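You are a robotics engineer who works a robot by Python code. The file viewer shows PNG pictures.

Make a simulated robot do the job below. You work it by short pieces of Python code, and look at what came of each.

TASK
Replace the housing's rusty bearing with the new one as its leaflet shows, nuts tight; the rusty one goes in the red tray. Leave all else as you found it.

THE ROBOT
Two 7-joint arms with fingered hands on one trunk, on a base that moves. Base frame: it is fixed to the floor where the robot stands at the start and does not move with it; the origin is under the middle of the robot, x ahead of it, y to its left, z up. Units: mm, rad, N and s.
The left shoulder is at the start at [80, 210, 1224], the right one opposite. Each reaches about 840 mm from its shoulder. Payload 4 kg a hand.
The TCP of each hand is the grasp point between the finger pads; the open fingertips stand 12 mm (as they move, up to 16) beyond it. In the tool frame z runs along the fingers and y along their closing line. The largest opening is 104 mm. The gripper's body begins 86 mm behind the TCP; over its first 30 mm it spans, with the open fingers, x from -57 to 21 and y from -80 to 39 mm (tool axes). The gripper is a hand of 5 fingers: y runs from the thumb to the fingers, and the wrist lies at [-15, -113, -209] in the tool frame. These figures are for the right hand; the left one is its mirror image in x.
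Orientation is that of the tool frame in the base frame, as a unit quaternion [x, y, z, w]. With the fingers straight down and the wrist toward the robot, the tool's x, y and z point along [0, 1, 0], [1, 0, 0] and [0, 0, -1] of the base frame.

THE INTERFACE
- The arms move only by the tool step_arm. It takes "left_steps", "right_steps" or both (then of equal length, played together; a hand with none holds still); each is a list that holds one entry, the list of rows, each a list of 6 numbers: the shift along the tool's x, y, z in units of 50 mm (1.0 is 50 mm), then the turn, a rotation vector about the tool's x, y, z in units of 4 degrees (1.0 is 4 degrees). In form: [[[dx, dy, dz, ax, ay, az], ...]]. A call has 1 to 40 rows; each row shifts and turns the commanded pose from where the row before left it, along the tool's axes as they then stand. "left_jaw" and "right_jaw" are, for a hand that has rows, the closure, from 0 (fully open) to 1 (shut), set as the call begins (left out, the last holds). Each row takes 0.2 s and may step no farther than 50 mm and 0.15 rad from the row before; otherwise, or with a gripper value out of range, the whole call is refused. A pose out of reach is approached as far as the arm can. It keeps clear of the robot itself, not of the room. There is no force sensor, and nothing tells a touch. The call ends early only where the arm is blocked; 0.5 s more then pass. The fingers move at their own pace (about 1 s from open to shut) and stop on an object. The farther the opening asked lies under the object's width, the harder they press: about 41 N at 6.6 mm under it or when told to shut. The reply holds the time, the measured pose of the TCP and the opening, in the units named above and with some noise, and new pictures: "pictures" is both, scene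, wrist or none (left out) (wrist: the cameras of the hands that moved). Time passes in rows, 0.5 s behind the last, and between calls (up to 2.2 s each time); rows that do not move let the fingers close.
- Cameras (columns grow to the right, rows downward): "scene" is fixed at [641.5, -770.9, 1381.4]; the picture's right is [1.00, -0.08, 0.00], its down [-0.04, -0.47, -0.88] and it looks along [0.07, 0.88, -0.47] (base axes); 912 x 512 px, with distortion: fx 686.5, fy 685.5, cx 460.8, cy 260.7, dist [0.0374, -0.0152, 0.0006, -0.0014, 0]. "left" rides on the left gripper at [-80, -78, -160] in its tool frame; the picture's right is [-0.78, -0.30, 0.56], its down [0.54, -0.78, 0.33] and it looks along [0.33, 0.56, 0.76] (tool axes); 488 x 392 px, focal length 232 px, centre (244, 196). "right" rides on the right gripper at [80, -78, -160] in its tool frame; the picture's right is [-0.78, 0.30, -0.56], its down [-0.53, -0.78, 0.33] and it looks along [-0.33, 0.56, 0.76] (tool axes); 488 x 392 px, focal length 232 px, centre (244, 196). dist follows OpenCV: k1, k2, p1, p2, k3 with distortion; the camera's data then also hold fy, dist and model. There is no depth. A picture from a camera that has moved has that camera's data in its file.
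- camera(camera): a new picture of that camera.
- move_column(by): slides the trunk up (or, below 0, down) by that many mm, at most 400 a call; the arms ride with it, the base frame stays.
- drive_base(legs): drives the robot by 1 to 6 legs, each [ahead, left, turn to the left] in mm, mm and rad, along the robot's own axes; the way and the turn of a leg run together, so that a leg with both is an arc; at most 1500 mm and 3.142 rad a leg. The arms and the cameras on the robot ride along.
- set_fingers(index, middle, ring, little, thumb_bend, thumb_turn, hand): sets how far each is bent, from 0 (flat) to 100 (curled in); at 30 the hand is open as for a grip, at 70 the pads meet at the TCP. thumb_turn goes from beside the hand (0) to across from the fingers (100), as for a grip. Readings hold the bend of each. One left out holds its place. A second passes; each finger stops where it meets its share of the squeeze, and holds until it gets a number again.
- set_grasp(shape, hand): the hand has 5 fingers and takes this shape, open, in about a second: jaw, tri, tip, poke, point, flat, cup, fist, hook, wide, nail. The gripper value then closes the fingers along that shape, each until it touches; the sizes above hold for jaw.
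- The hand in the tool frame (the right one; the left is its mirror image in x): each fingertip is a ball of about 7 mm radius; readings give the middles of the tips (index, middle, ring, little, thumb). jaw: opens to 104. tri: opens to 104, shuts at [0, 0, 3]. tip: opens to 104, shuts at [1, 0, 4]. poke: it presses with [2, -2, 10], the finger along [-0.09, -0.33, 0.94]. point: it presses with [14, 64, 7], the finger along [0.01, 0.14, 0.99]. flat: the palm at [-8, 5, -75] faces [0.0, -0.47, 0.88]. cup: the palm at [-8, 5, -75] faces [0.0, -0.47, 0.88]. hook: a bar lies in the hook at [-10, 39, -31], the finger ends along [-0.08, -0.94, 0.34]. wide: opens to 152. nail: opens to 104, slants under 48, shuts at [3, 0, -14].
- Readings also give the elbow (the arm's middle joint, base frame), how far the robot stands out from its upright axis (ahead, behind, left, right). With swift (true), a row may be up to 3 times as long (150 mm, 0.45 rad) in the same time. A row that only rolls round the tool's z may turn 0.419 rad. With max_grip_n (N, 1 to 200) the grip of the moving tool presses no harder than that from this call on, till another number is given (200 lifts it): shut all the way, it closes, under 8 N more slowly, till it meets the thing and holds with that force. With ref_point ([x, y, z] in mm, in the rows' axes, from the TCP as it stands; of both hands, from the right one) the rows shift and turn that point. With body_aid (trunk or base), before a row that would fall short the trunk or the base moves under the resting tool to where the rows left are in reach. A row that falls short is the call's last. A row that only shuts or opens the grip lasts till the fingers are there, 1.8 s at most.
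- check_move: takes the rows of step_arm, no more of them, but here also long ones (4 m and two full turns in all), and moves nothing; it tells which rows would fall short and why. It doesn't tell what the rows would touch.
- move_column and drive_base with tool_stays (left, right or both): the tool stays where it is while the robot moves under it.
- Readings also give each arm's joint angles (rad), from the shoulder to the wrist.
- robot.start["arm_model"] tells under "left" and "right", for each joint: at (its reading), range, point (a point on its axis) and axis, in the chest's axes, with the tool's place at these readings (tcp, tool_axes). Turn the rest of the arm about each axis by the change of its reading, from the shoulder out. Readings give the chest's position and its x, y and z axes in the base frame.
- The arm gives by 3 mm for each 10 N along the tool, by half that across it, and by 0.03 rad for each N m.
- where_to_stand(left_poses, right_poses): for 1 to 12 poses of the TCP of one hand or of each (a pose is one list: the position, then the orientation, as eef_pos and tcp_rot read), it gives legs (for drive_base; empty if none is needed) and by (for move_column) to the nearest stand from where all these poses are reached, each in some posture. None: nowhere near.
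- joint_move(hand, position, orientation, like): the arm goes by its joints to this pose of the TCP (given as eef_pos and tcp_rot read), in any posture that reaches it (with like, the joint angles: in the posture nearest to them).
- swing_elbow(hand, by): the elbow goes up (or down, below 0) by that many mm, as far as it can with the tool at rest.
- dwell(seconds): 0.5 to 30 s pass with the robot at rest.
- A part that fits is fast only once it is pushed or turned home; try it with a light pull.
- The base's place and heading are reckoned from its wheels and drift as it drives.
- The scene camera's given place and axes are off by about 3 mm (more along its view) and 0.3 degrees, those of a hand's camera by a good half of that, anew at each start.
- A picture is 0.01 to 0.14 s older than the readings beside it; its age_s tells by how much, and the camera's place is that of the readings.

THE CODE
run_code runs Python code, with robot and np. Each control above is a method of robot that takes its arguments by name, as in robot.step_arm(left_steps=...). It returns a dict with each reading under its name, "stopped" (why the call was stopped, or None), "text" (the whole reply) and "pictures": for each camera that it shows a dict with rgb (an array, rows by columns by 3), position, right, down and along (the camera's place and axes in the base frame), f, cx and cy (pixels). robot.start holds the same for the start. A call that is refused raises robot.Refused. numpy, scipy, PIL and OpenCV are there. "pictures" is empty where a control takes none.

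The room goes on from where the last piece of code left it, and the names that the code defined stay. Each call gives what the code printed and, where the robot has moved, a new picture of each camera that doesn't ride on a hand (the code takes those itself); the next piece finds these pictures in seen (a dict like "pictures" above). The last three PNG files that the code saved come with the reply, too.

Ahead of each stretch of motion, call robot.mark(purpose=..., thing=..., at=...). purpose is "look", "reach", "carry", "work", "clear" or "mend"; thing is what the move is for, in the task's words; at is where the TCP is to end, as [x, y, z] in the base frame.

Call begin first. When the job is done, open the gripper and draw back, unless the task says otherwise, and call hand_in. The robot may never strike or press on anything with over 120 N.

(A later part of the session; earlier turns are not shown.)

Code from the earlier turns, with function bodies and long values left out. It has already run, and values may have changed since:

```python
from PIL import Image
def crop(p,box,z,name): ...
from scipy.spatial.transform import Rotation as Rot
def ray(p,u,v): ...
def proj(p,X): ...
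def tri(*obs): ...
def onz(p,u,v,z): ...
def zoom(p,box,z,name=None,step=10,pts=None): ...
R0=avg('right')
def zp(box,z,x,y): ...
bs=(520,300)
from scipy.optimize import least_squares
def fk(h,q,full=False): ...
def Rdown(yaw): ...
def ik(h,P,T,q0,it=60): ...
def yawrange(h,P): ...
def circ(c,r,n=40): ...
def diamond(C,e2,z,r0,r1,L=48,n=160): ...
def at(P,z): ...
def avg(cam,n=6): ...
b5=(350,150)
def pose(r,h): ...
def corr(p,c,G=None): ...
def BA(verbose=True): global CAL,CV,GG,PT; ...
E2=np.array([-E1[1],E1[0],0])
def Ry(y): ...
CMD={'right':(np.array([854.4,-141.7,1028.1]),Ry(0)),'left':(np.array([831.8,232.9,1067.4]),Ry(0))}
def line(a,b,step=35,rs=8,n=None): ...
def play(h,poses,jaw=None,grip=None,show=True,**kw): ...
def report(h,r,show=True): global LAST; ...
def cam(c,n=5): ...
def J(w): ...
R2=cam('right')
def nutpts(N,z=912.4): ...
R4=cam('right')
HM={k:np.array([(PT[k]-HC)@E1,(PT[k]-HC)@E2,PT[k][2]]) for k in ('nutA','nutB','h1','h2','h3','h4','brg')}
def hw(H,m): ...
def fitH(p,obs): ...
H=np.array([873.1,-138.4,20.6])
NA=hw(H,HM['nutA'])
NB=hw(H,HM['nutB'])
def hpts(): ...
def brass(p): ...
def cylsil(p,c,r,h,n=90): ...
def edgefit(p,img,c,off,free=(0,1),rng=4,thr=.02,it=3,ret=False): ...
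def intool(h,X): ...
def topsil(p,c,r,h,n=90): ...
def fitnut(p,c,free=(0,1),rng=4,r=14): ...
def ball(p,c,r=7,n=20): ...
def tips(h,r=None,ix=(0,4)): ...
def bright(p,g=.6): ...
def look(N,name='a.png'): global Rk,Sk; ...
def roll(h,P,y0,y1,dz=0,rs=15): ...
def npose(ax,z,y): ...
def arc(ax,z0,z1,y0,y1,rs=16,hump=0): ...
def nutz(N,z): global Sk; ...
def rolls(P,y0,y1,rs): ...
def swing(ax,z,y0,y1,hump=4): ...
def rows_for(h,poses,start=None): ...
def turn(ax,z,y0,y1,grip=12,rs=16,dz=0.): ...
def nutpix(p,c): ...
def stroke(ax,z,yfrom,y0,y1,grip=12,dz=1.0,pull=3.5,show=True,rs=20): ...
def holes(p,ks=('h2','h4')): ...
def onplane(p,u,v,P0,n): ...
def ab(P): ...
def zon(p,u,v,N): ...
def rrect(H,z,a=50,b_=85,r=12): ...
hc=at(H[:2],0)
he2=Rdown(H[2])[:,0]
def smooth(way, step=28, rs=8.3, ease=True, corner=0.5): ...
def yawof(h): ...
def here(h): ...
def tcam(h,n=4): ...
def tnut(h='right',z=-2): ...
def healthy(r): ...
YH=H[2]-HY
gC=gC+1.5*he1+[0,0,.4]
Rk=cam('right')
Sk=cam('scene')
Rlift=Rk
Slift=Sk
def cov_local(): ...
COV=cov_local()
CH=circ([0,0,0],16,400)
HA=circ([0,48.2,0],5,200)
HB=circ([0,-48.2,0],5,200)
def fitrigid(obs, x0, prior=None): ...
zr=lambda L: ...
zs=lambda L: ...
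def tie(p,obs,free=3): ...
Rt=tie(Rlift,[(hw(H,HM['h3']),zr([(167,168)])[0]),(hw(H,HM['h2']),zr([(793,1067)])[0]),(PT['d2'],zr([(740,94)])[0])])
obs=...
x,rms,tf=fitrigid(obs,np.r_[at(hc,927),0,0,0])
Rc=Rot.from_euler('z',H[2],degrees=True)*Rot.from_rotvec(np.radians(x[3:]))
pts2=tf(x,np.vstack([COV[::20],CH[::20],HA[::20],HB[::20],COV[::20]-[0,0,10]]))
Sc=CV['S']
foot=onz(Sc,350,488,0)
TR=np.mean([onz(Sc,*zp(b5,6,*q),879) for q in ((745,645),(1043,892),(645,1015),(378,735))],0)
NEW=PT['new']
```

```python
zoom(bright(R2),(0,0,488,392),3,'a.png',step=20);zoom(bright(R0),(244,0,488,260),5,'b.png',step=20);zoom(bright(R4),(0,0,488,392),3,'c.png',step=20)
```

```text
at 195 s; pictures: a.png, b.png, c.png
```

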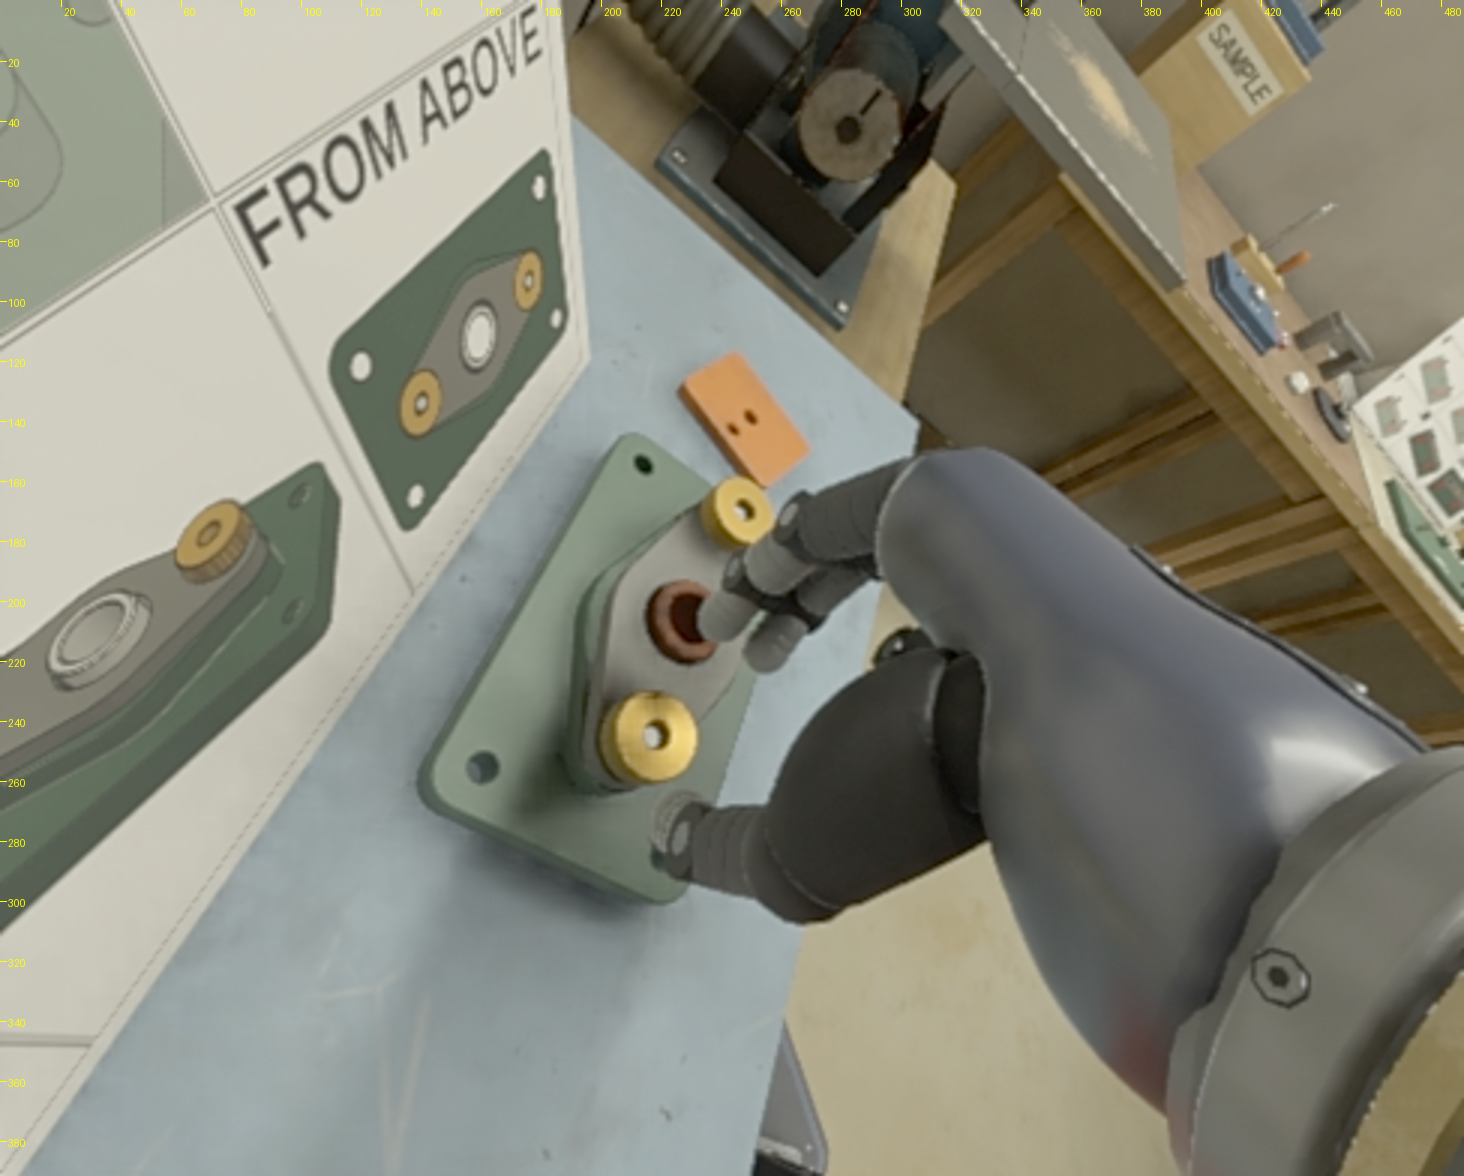

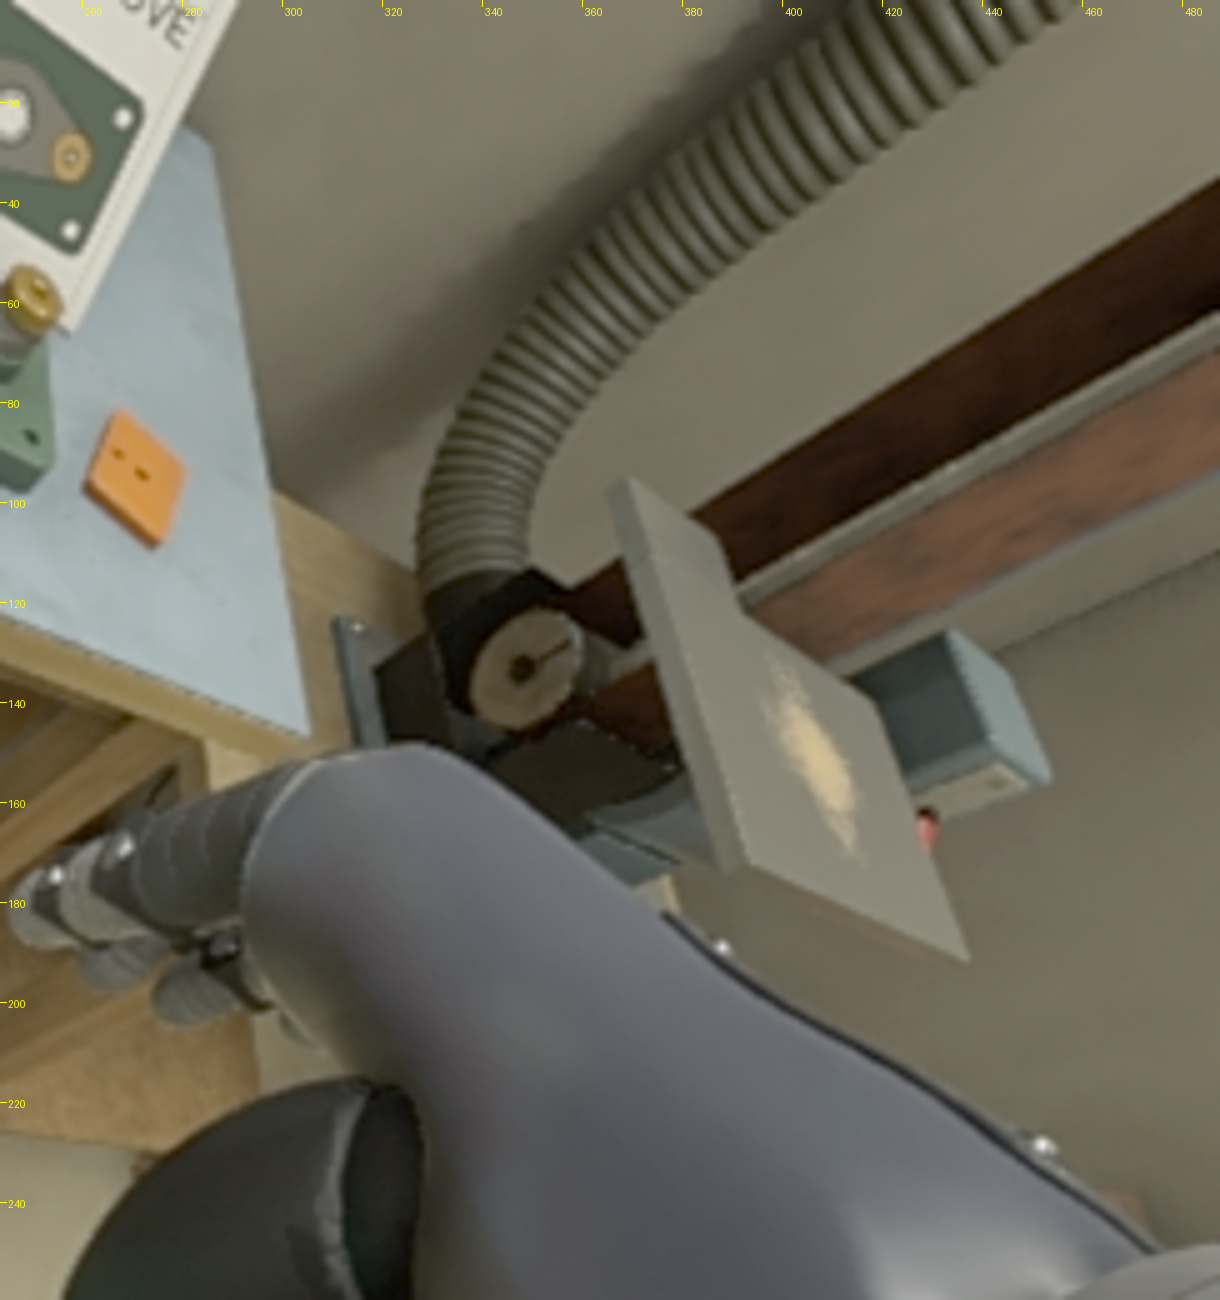

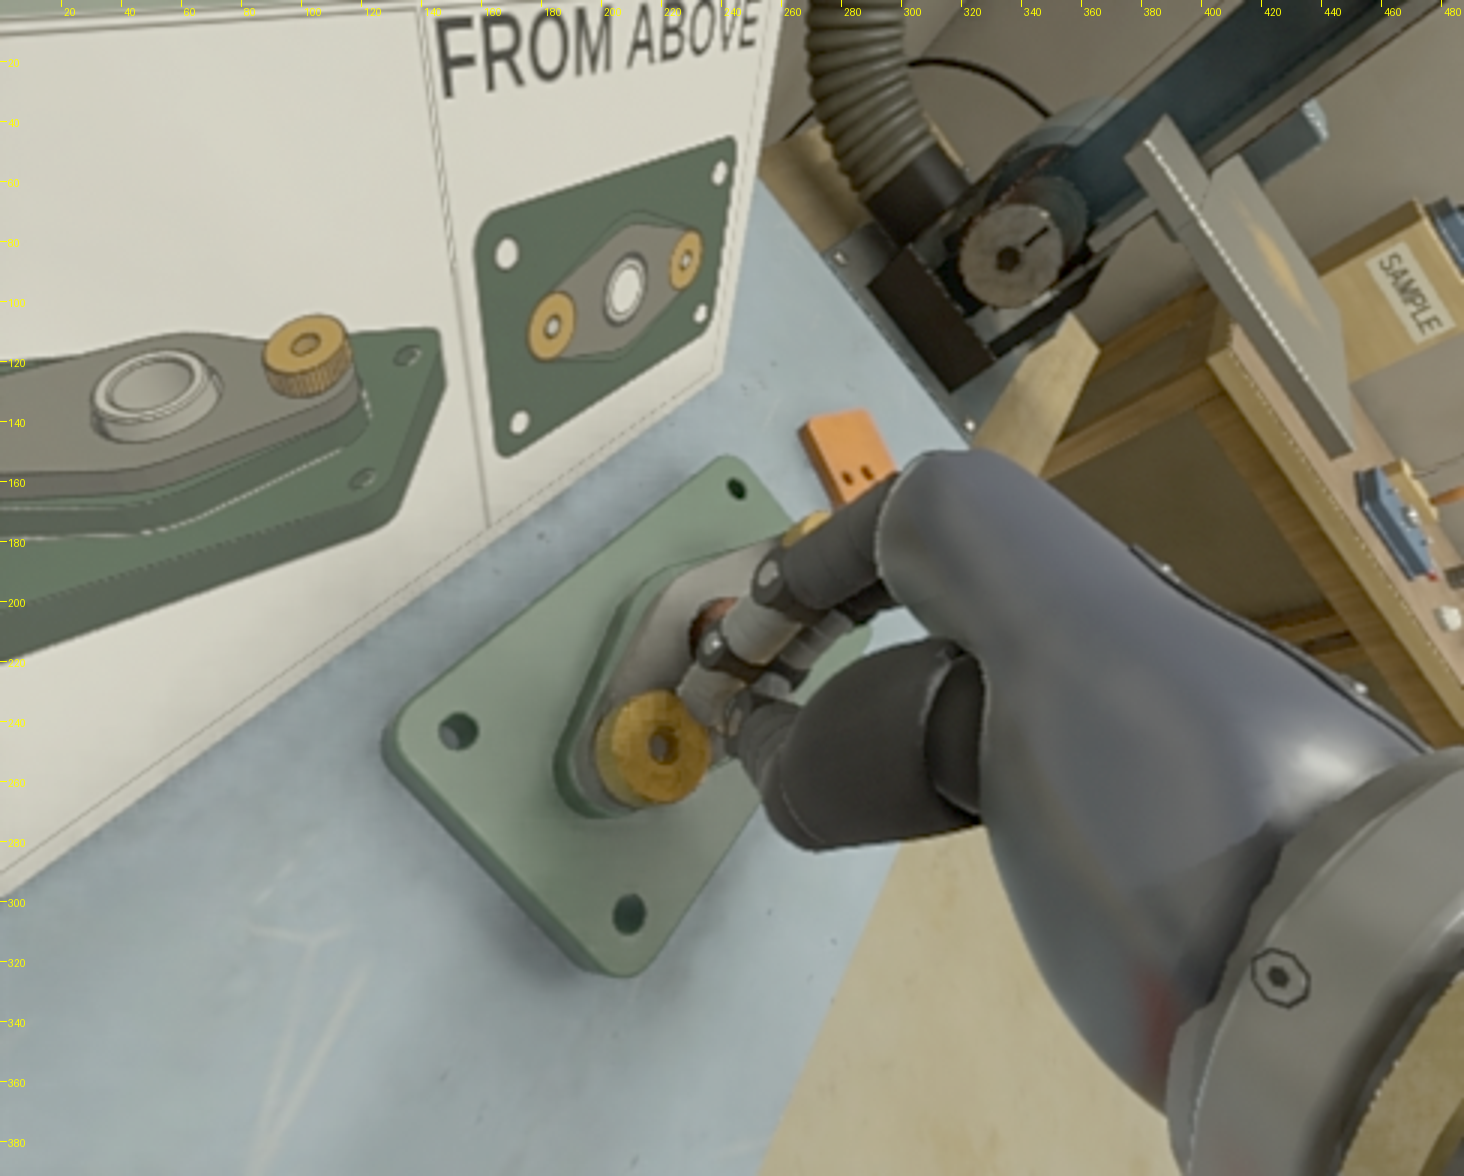

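```python
X,e=tri((CV['R0'],*zp((244,0),5,750,862)),(R2,*zp((0,0),3,1187,278)),(R4,*zp((0,0),3,1353,447)));print(ab(X),e)
X,e=tri((CV['R0'],*zp((244,0),5,628,478)),(R4,*zp((0,0),3,1143,140)));print(ab(X),e)
```

```text
[-202.8 -426.4  980.5] [1.2, 2.3, 1.2]
[  36.7 -415.5  978.5] [0.9, 0.9]
at 195 s; pictures: none, as the robot has not moved
```

```python
def play2(pl,pr,jl=None,jr=None,**kw):
    n=max(len(pl),len(pr));pl=pl+[pl[-1]]*(n-len(pl));pr=pr+[pr[-1]]*(n-len(pr))
    a=dict(left_steps=[rows_for('left',pl)],right_steps=[rows_for('right',pr)])
    if jl is not None:a['left_jaw']=float(jl)
    if jr is not None:a['right_jaw']=float(jr)
    r=robot.step_arm(**a,**kw);CMD['left']=pl[-1];CMD['right']=pr[-1];report('left',r);return report('right',r)
robot.mark(purpose='reach',thing='rusty bearing',at=at(hc,900).tolist())
r=robot.set_grasp(shape='tip',hand='left')
W=hw(H,[-20,-195,892])
pr=smooth([here('right'),(hw(H,[-5,-25,940]),2),(at(W,935),45),(W,50)],step=26)
pl=smooth([here('left'),(hw(H,[15,290,1035]),-12),(at(hc,965),-42),(at(hc,928),-45)],step=32)
print(len(pl),len(pr))
r=play2(pl,pr,jl=J(48))
Lk=cam('left');Rk=cam('right');Sk=cam('scene');Lpre=Lk;Rwait=Rk
pts=np.vstack([circ(at(hc,902.6),15,20),circ(at(hc,886),23.5,30)]+[hw(H,HM[k]) for k in ('h1','h2','h3','h4')]+[at(NA,907),at(NB,907)])
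zoom(bright(Lk),(170,140,380,340),6,'a.png',pts=pts);zoom(bright(Rk),(60,0,330,320),4,'b.png',pts=pts)
```

```text
15 10
left t 200.2 pos [ 871.1 -138.5  929.5] err [-2.  -0.1  1.5] rot [-0.06  0.09 -0.05] w 47.5 tips [[0.0, 29.2, 4.6], [9.3, -3.4, -47.4], [0.0, -32.0, 3.6]] 
right t 200.2 pos [ 922.9 -326.8  892.2] err [-0.1  1.2  0.2] rot [ 0.16  0.32 -0.17] w 47.4 tips [[7.7, 30.5, 3.2], [-8.9, 30.8, 4.1], [-0.3, -33.2, 3.9]]
at 200 s; pictures: scene, a.png, b.png
```

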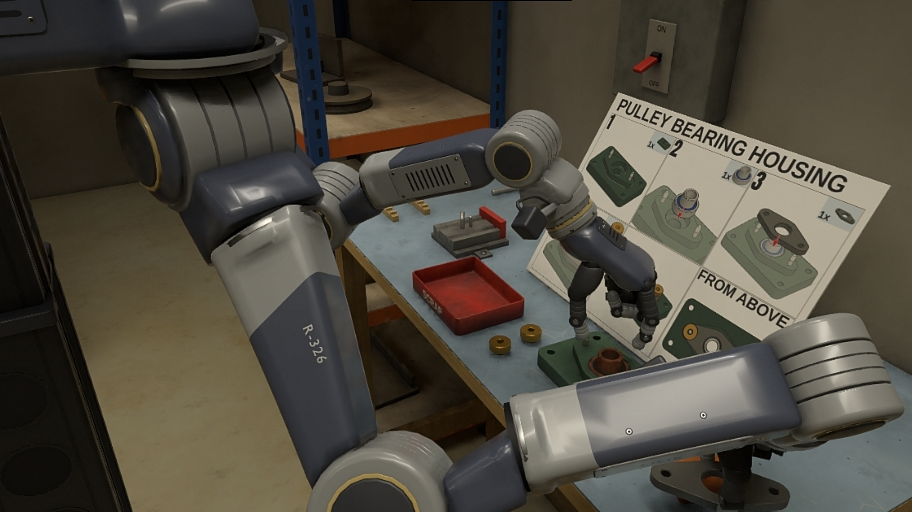

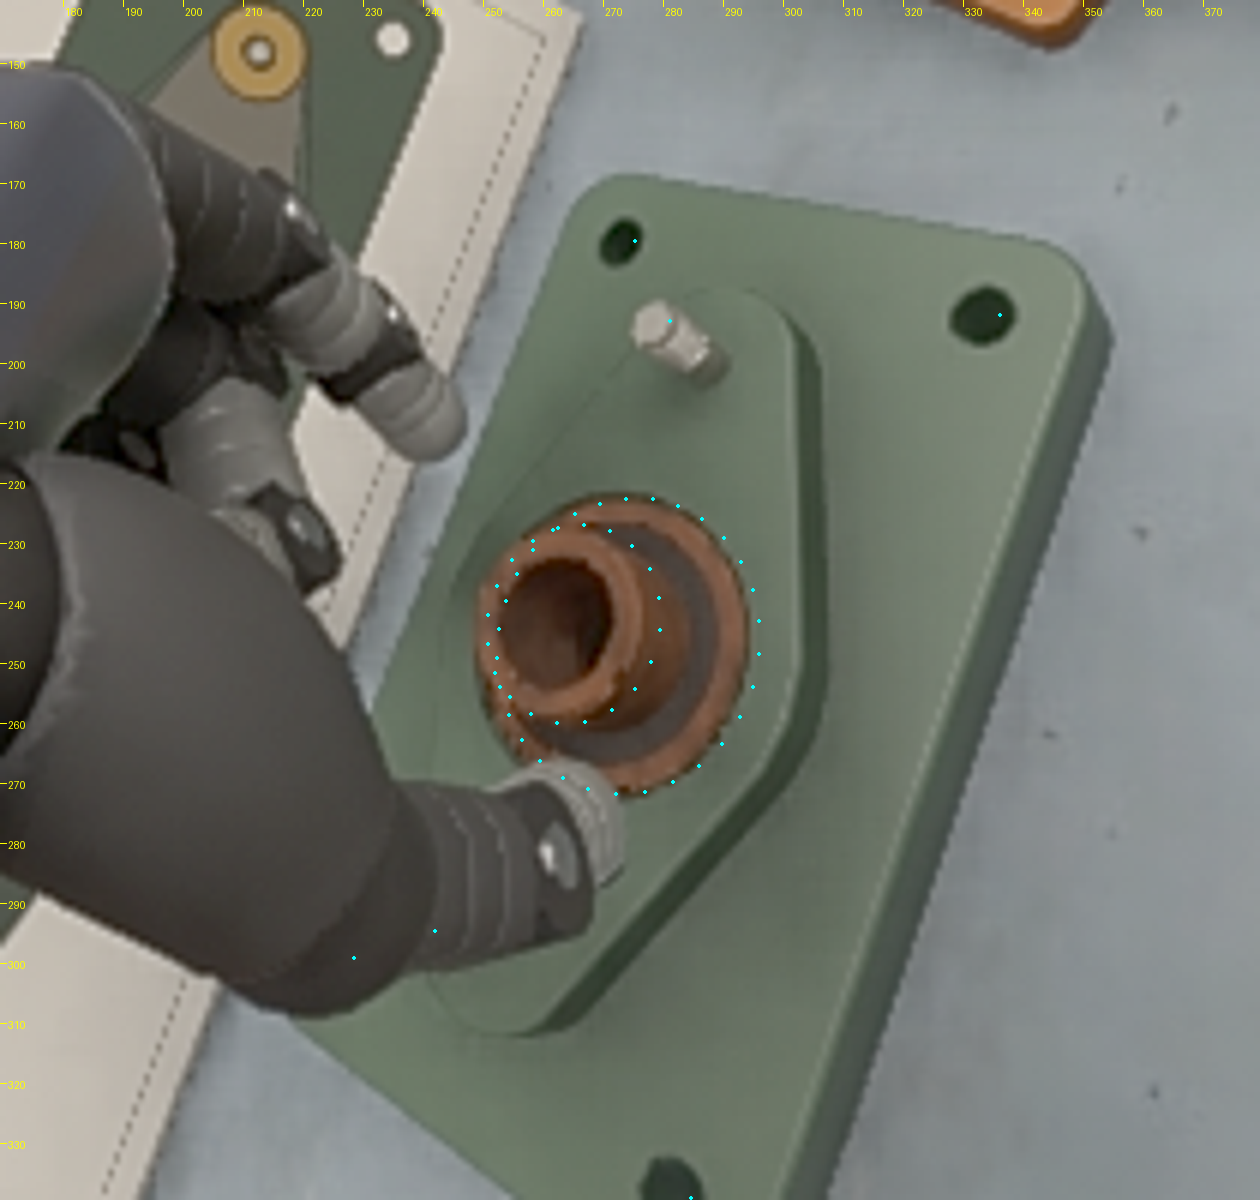

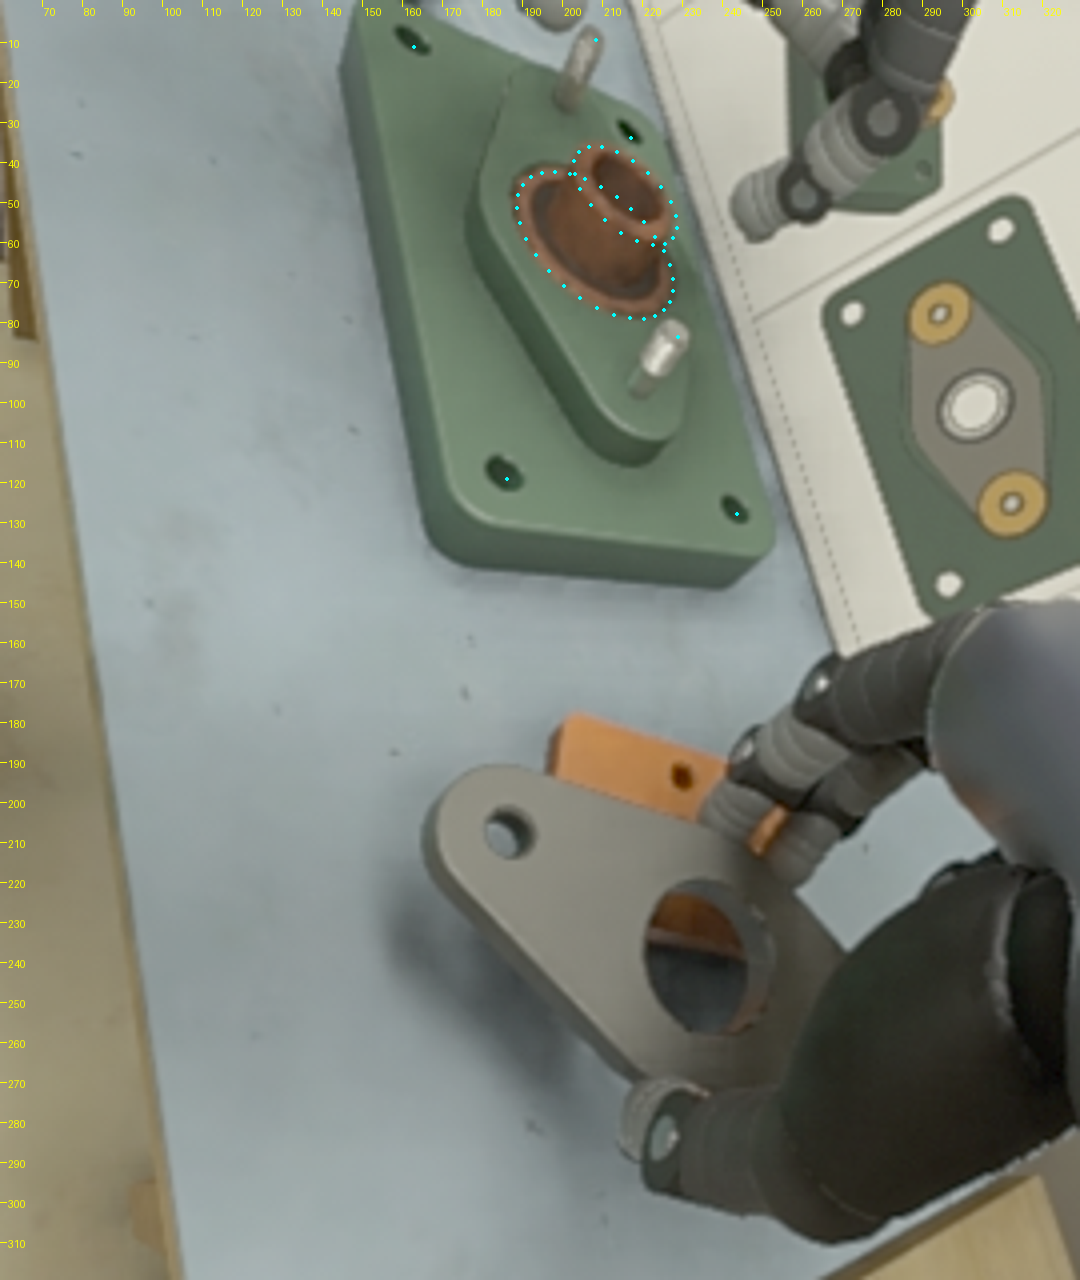

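```python
Lt=tcam('left')
tgt=onz(Lt,248,237.5,-2);now=onz(Lt,*zp((170,140),6,556,622),26.9);print(tgt,now)
print('tip check',proj(Lt,np.array(LAST['left_fingertips'][0])),zp((170,140),6,427,420))
P,T=CMD['left'];d=T@np.r_[(now-tgt)[:2],0];print(d)
gR=at(P+d,898);print(gR,hc)
r=play('left',smooth([here('left'),(at(gR,918),-45),(gR,-45)],step=12))
Lk=cam('left');Rk=cam('right');Lt=tcam('left')
zoom(bright(Lk),(190,170,320,300),8,'a.png');zoom(bright(Rk),(160,0,280,110),9,'b.png',pts=np.vstack([ball(Rk,t) for t in tips('left')]))
```

```text
[-0.2  1.3 -2. ] [ 2.4  3.4 26.9]
tip check [[242.40478383 212.03968072]] (240.66666666666669, 209.5)
[2.92021251 1.62553342 0.        ]
[ 876.02021251 -136.77446658  898.        ] [ 873.1 -138.4    0. ]
left t 201.3 pos [ 874.2 -136.5  898.6] err [-1.8  0.3  0.6] rot [ 0.03  0.16 -0.05] w 47.5 tips [[0.0, 29.2, 4.6], [9.3, -3.4, -47.4], [0.0, -32.0, 3.6]]
at 201 s; pictures: scene, a.png, b.png
```

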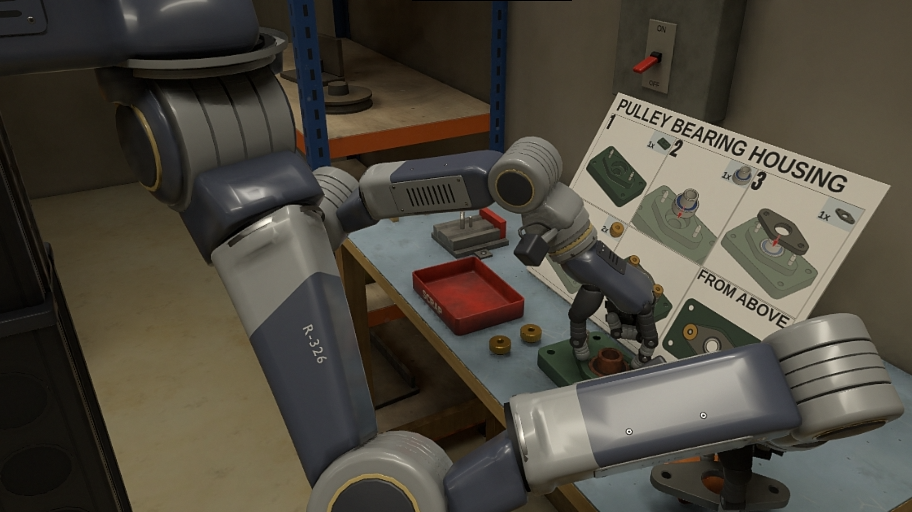

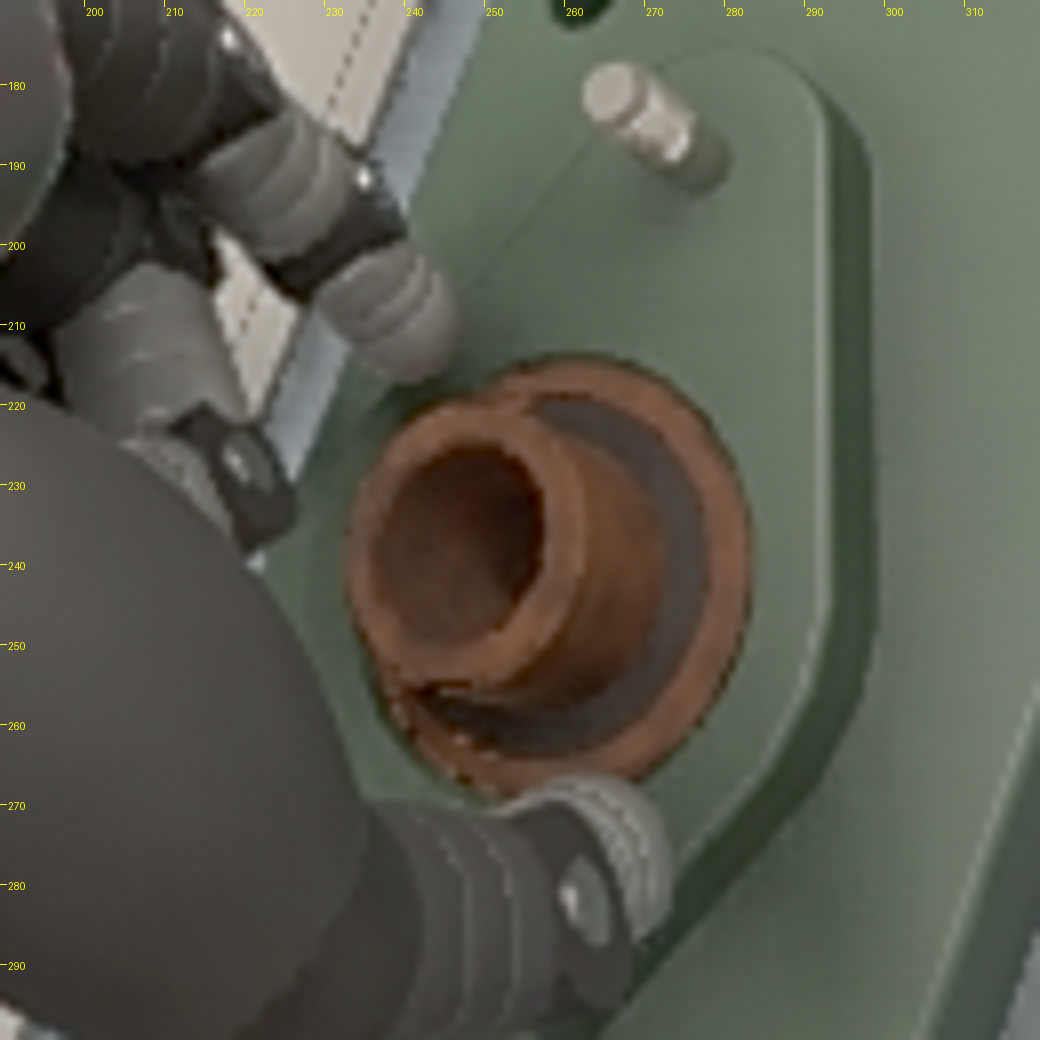

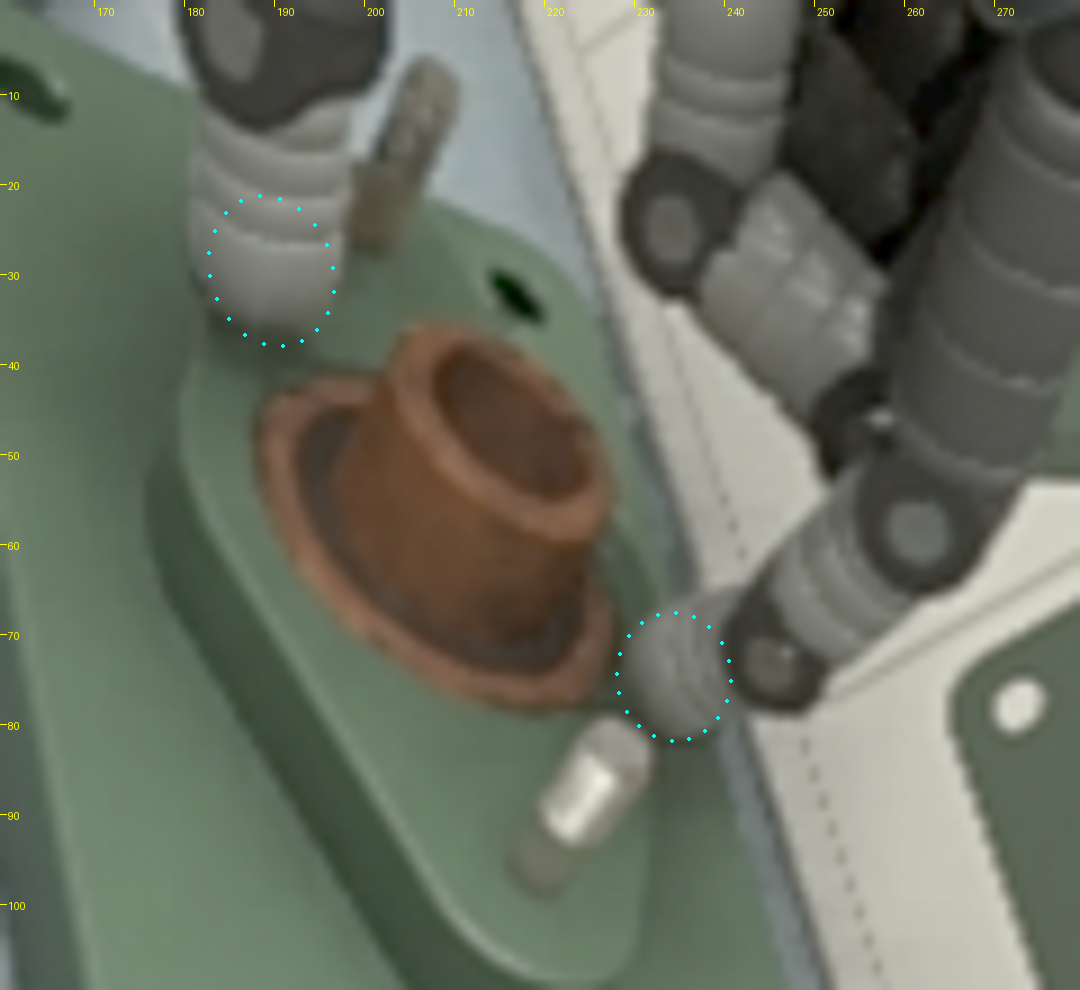

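```python
T=Ry(-45)
robot.mark(purpose='carry',thing='rusty bearing',at=at(TR,881).tolist())
r=play('left',[(gR,T)],jaw=1,grip=15)
Lgrip=cam('left');Pg=pose(r,'left')
r=play('left',[(gR+[0,0,z],T) for z in (2,5,8,11)])
Lk=cam('left');Rk=cam('right')
a=zoom(bright(Lgrip),(200,170,310,300),7);c=zoom(bright(Lk),(200,170,310,300),7);im=Image.new('RGB',(a.width*2,a.height));im.paste(a,(0,0));im.paste(c,(a.width,0));im.save('a.png')
zoom(bright(Rk),(140,0,280,150),7,'b.png',pts=pts)
```

```text
left t 203.2 pos [ 874.1 -136.   898.9] err [-1.9  0.8  0.9] rot [ 0.06 -0.09 -0.05] w 25.2 tips [[-0.9, 17.8, 3.5], [8.6, -4.4, -53.3], [-0.2, -19.5, 3.0]] 
left t 204.5 pos [ 873.8 -137.2  909.1] err [-2.2 -0.4  0.1] rot [ 0.16 -0.03 -0.05] w 24.5 tips [[-0.9, 17.8, 3.5], [8.9, -4.4, -59.2], [-0.2, -19.5, 3.0]]
at 205 s; pictures: scene, a.png, b.png
```

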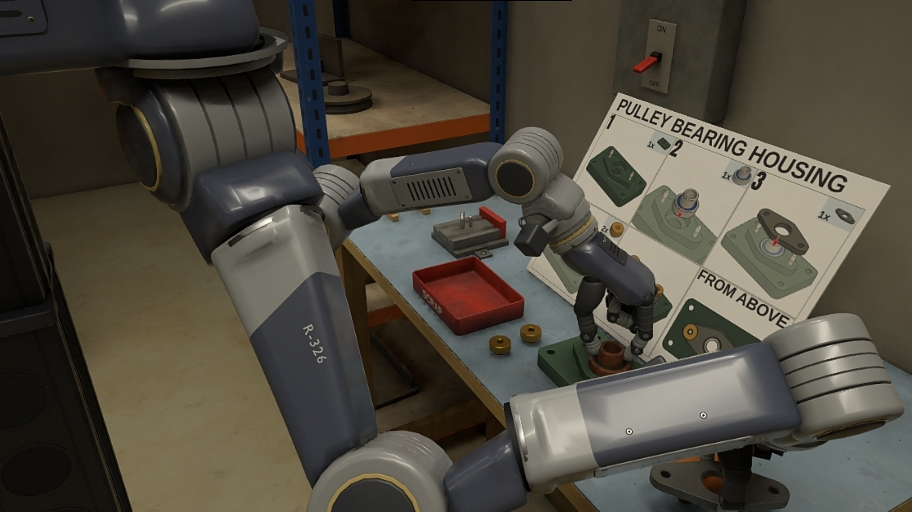

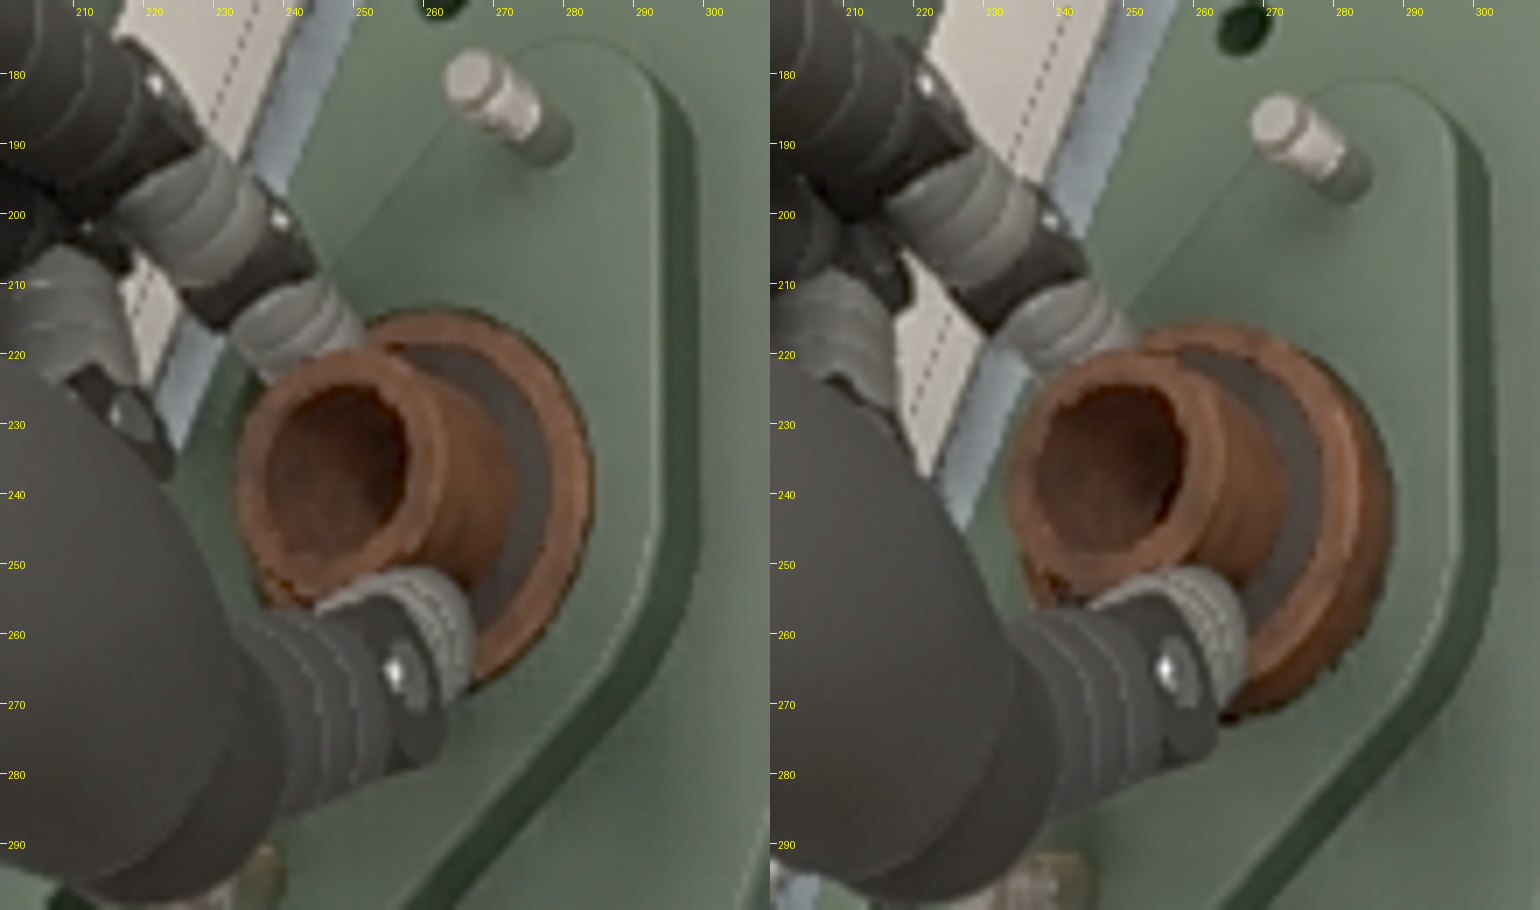

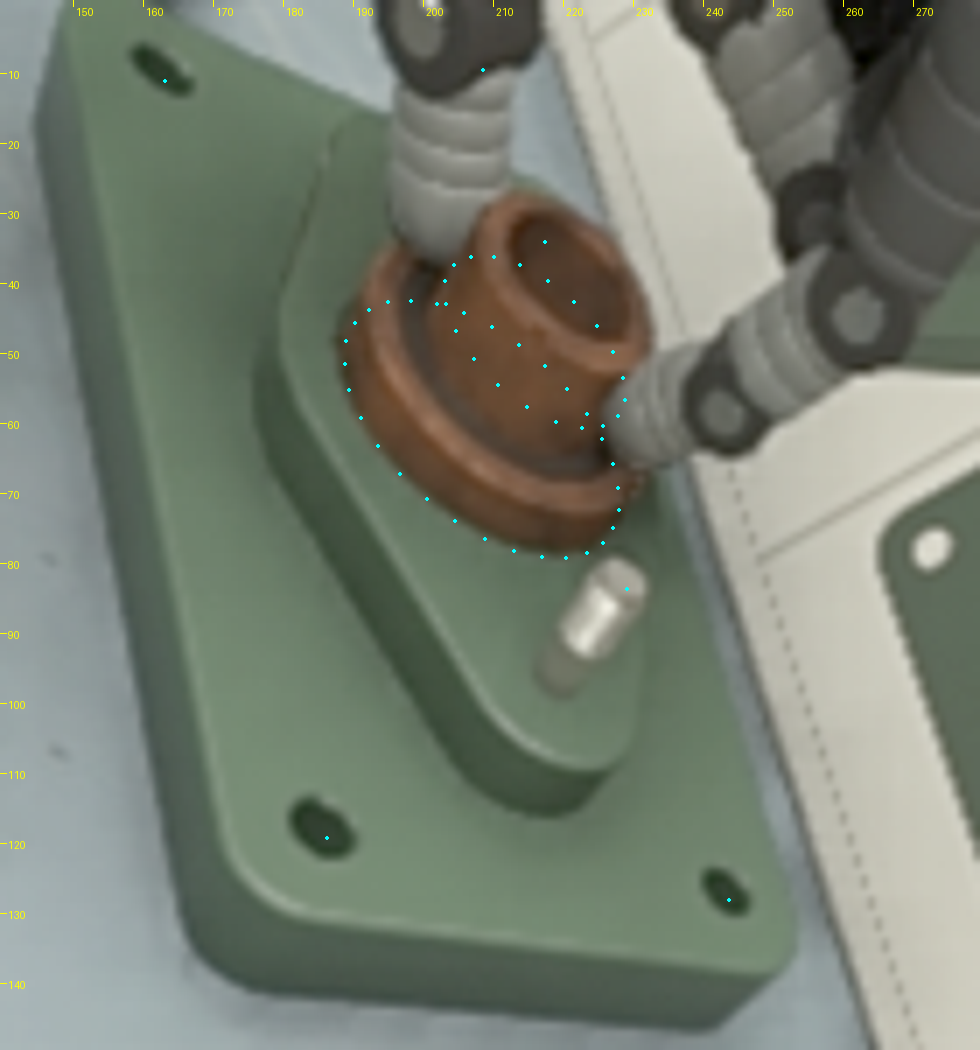

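```python
Lup=Lk;Rup=Rk
ps=[(gR+[0,0,18],T),(gR+[0,0,28],T)]+smooth([(gR+[0,0,28],-45),(gR+[0,0,62],-44),(at(TR,950),-20),(at(TR,879.5),-15)],step=28)
r=play('left',ps)
Lk=cam('left');Rk=cam('right');Sk=cam('scene');Rempty=Rk
zoom(bright(Lk),(140,130,380,340),5,'a.png');zoom(bright(Rk),(140,0,280,150),7,'b.png',pts=circ(at(hc,886),23.5,30));zoom(bright(Sk,.8),(400,230,540,345),8,'c.png',pts=circ(at(pose(r,'left')[0],854),23.5,30))
```

```text
left t 208.2 pos [726.   79.3 880.5] err [-0.7  0.6  1. ] rot [-0.09  0.08 -0.  ] w 24.2 tips [[-0.9, 17.8, 3.5], [8.9, -4.4, -59.2], [-0.5, -19.3, 3.3]]
at 208 s; pictures: scene, a.png, b.png, c.png
```

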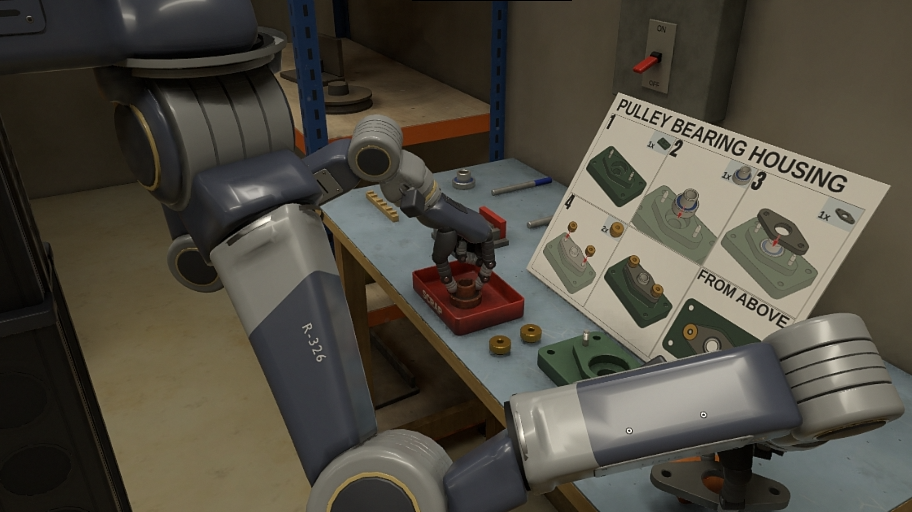

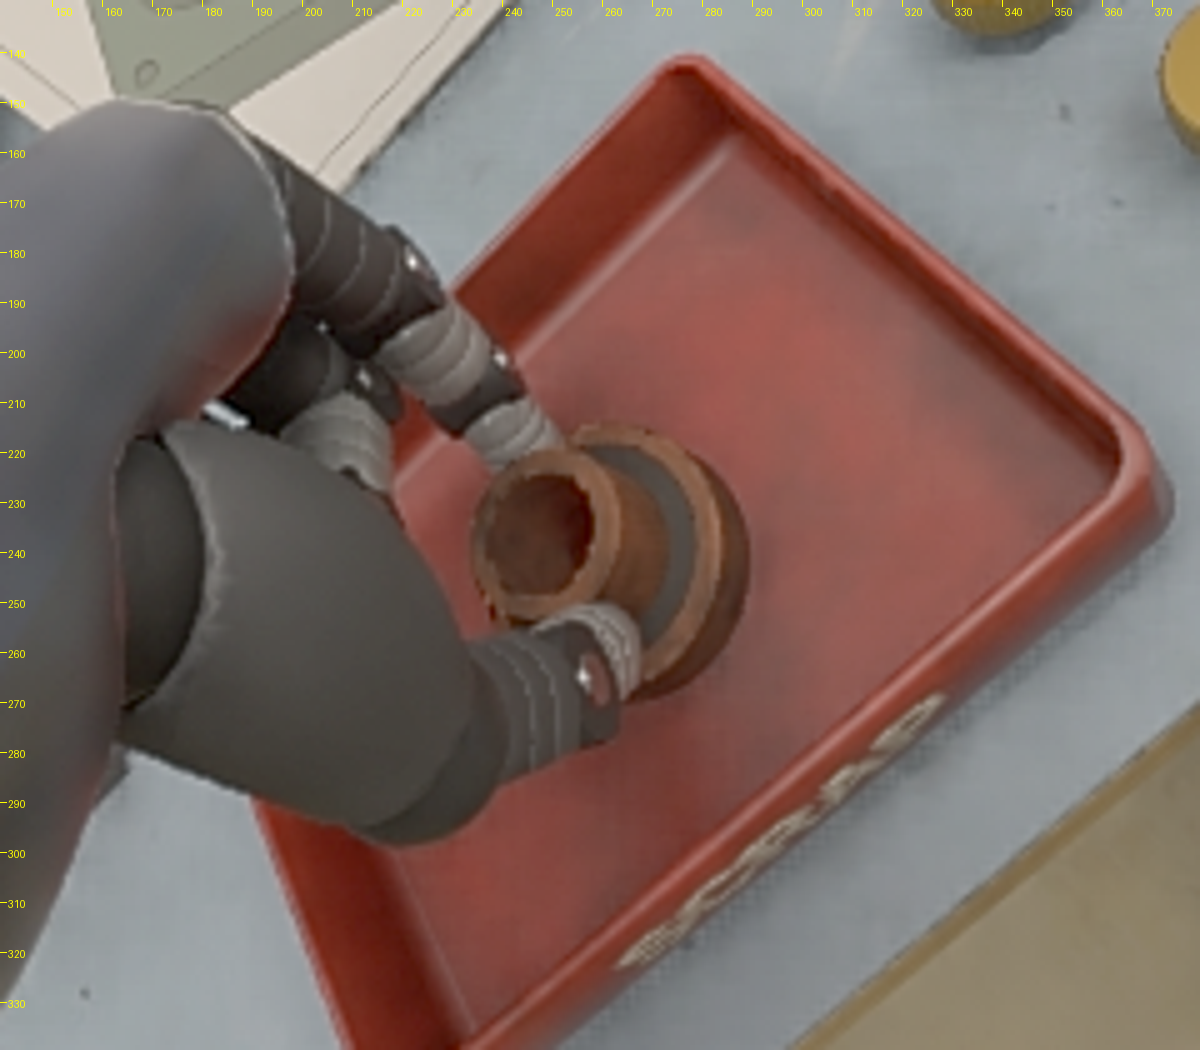

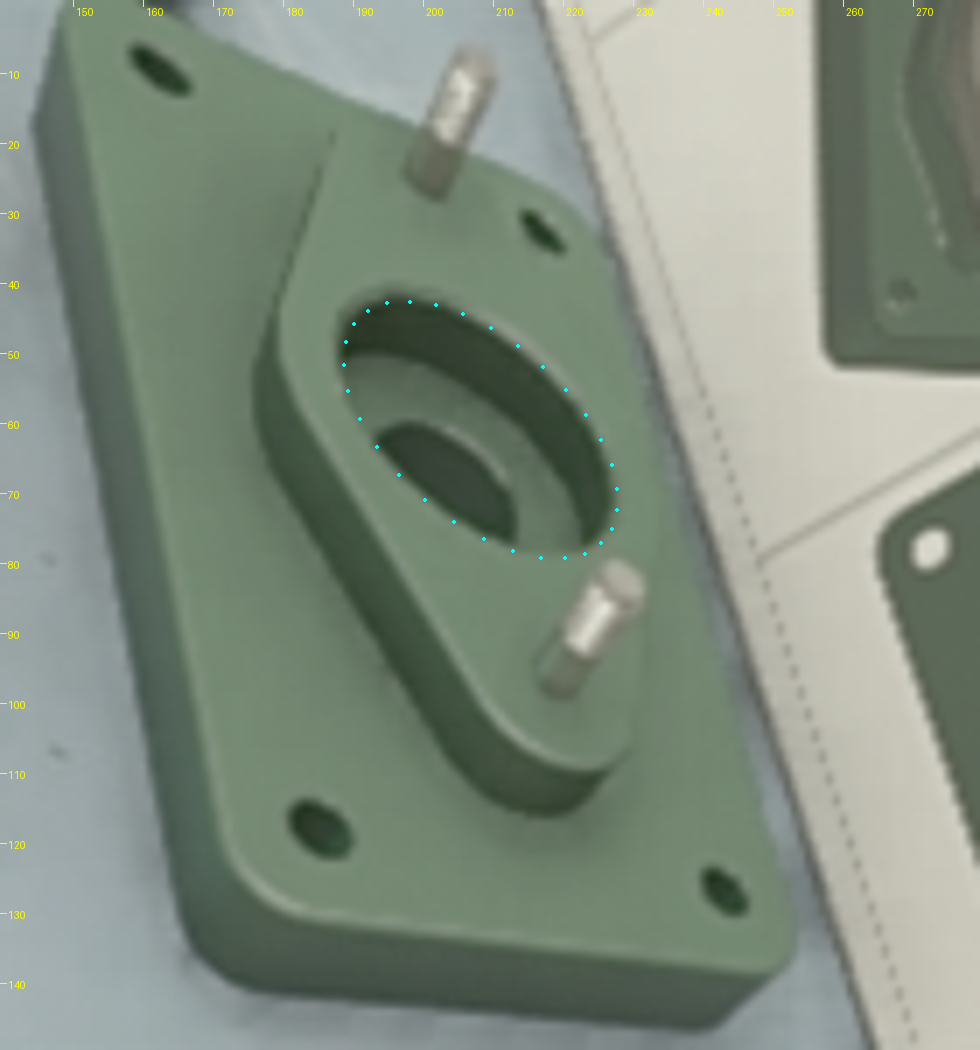

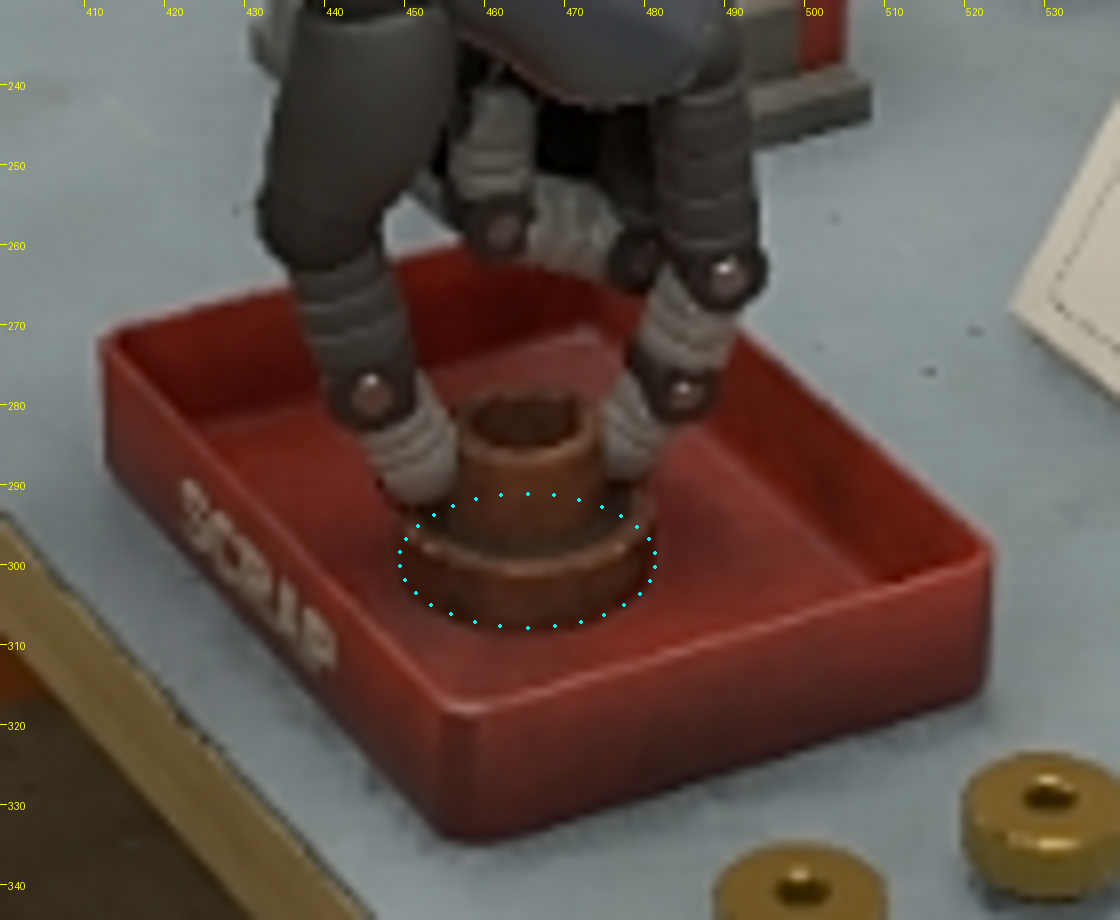

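```python
robot.mark(purpose='clear',thing='rusty bearing',at=at(TR,910).tolist())
P,T=CMD['left']
r=play('left',[(P,T),(P+[0,0,10],T)],jaw=J(48),show=False)
robot.mark(purpose='reach',thing='new bearing',at=at(NEW,878).tolist())
r=play('left',smooth([here('left'),(at(TR,965),-12),(at(NEW,965),8),(at(NEW,907),10)],step=40))
Lk=cam('left');Sk=cam('scene');Lt=tcam('left');print(r['left_elbow'],ab(np.array(r['left_elbow'])))
zoom(bright(Lk),(190,170,330,310),7,'a.png',pts=np.vstack([circ(at(NEW,881.8),15,20),circ(at(NEW,865),23.5,30)]));zoom(bright(Sk,.8),(420,110,520,200),10,'b.png',pts=np.vstack([ball(Sk,t) for t in tips('left')]))
```

```text
left t 214.2 pos [769.4 529.  908.7] err [-0.2 -0.4  1.7] rot [ 0.11  0.2  -0.  ] w 47.8 tips [[0.5, 30.2, 3.2], [9.1, -3.3, -48.1], [0.4, -32.9, 2.7]] 
[486.6, 264.8, 1006.3] [-219.9  513.4 1006.3]
at 214 s; pictures: scene, a.png, b.png
```

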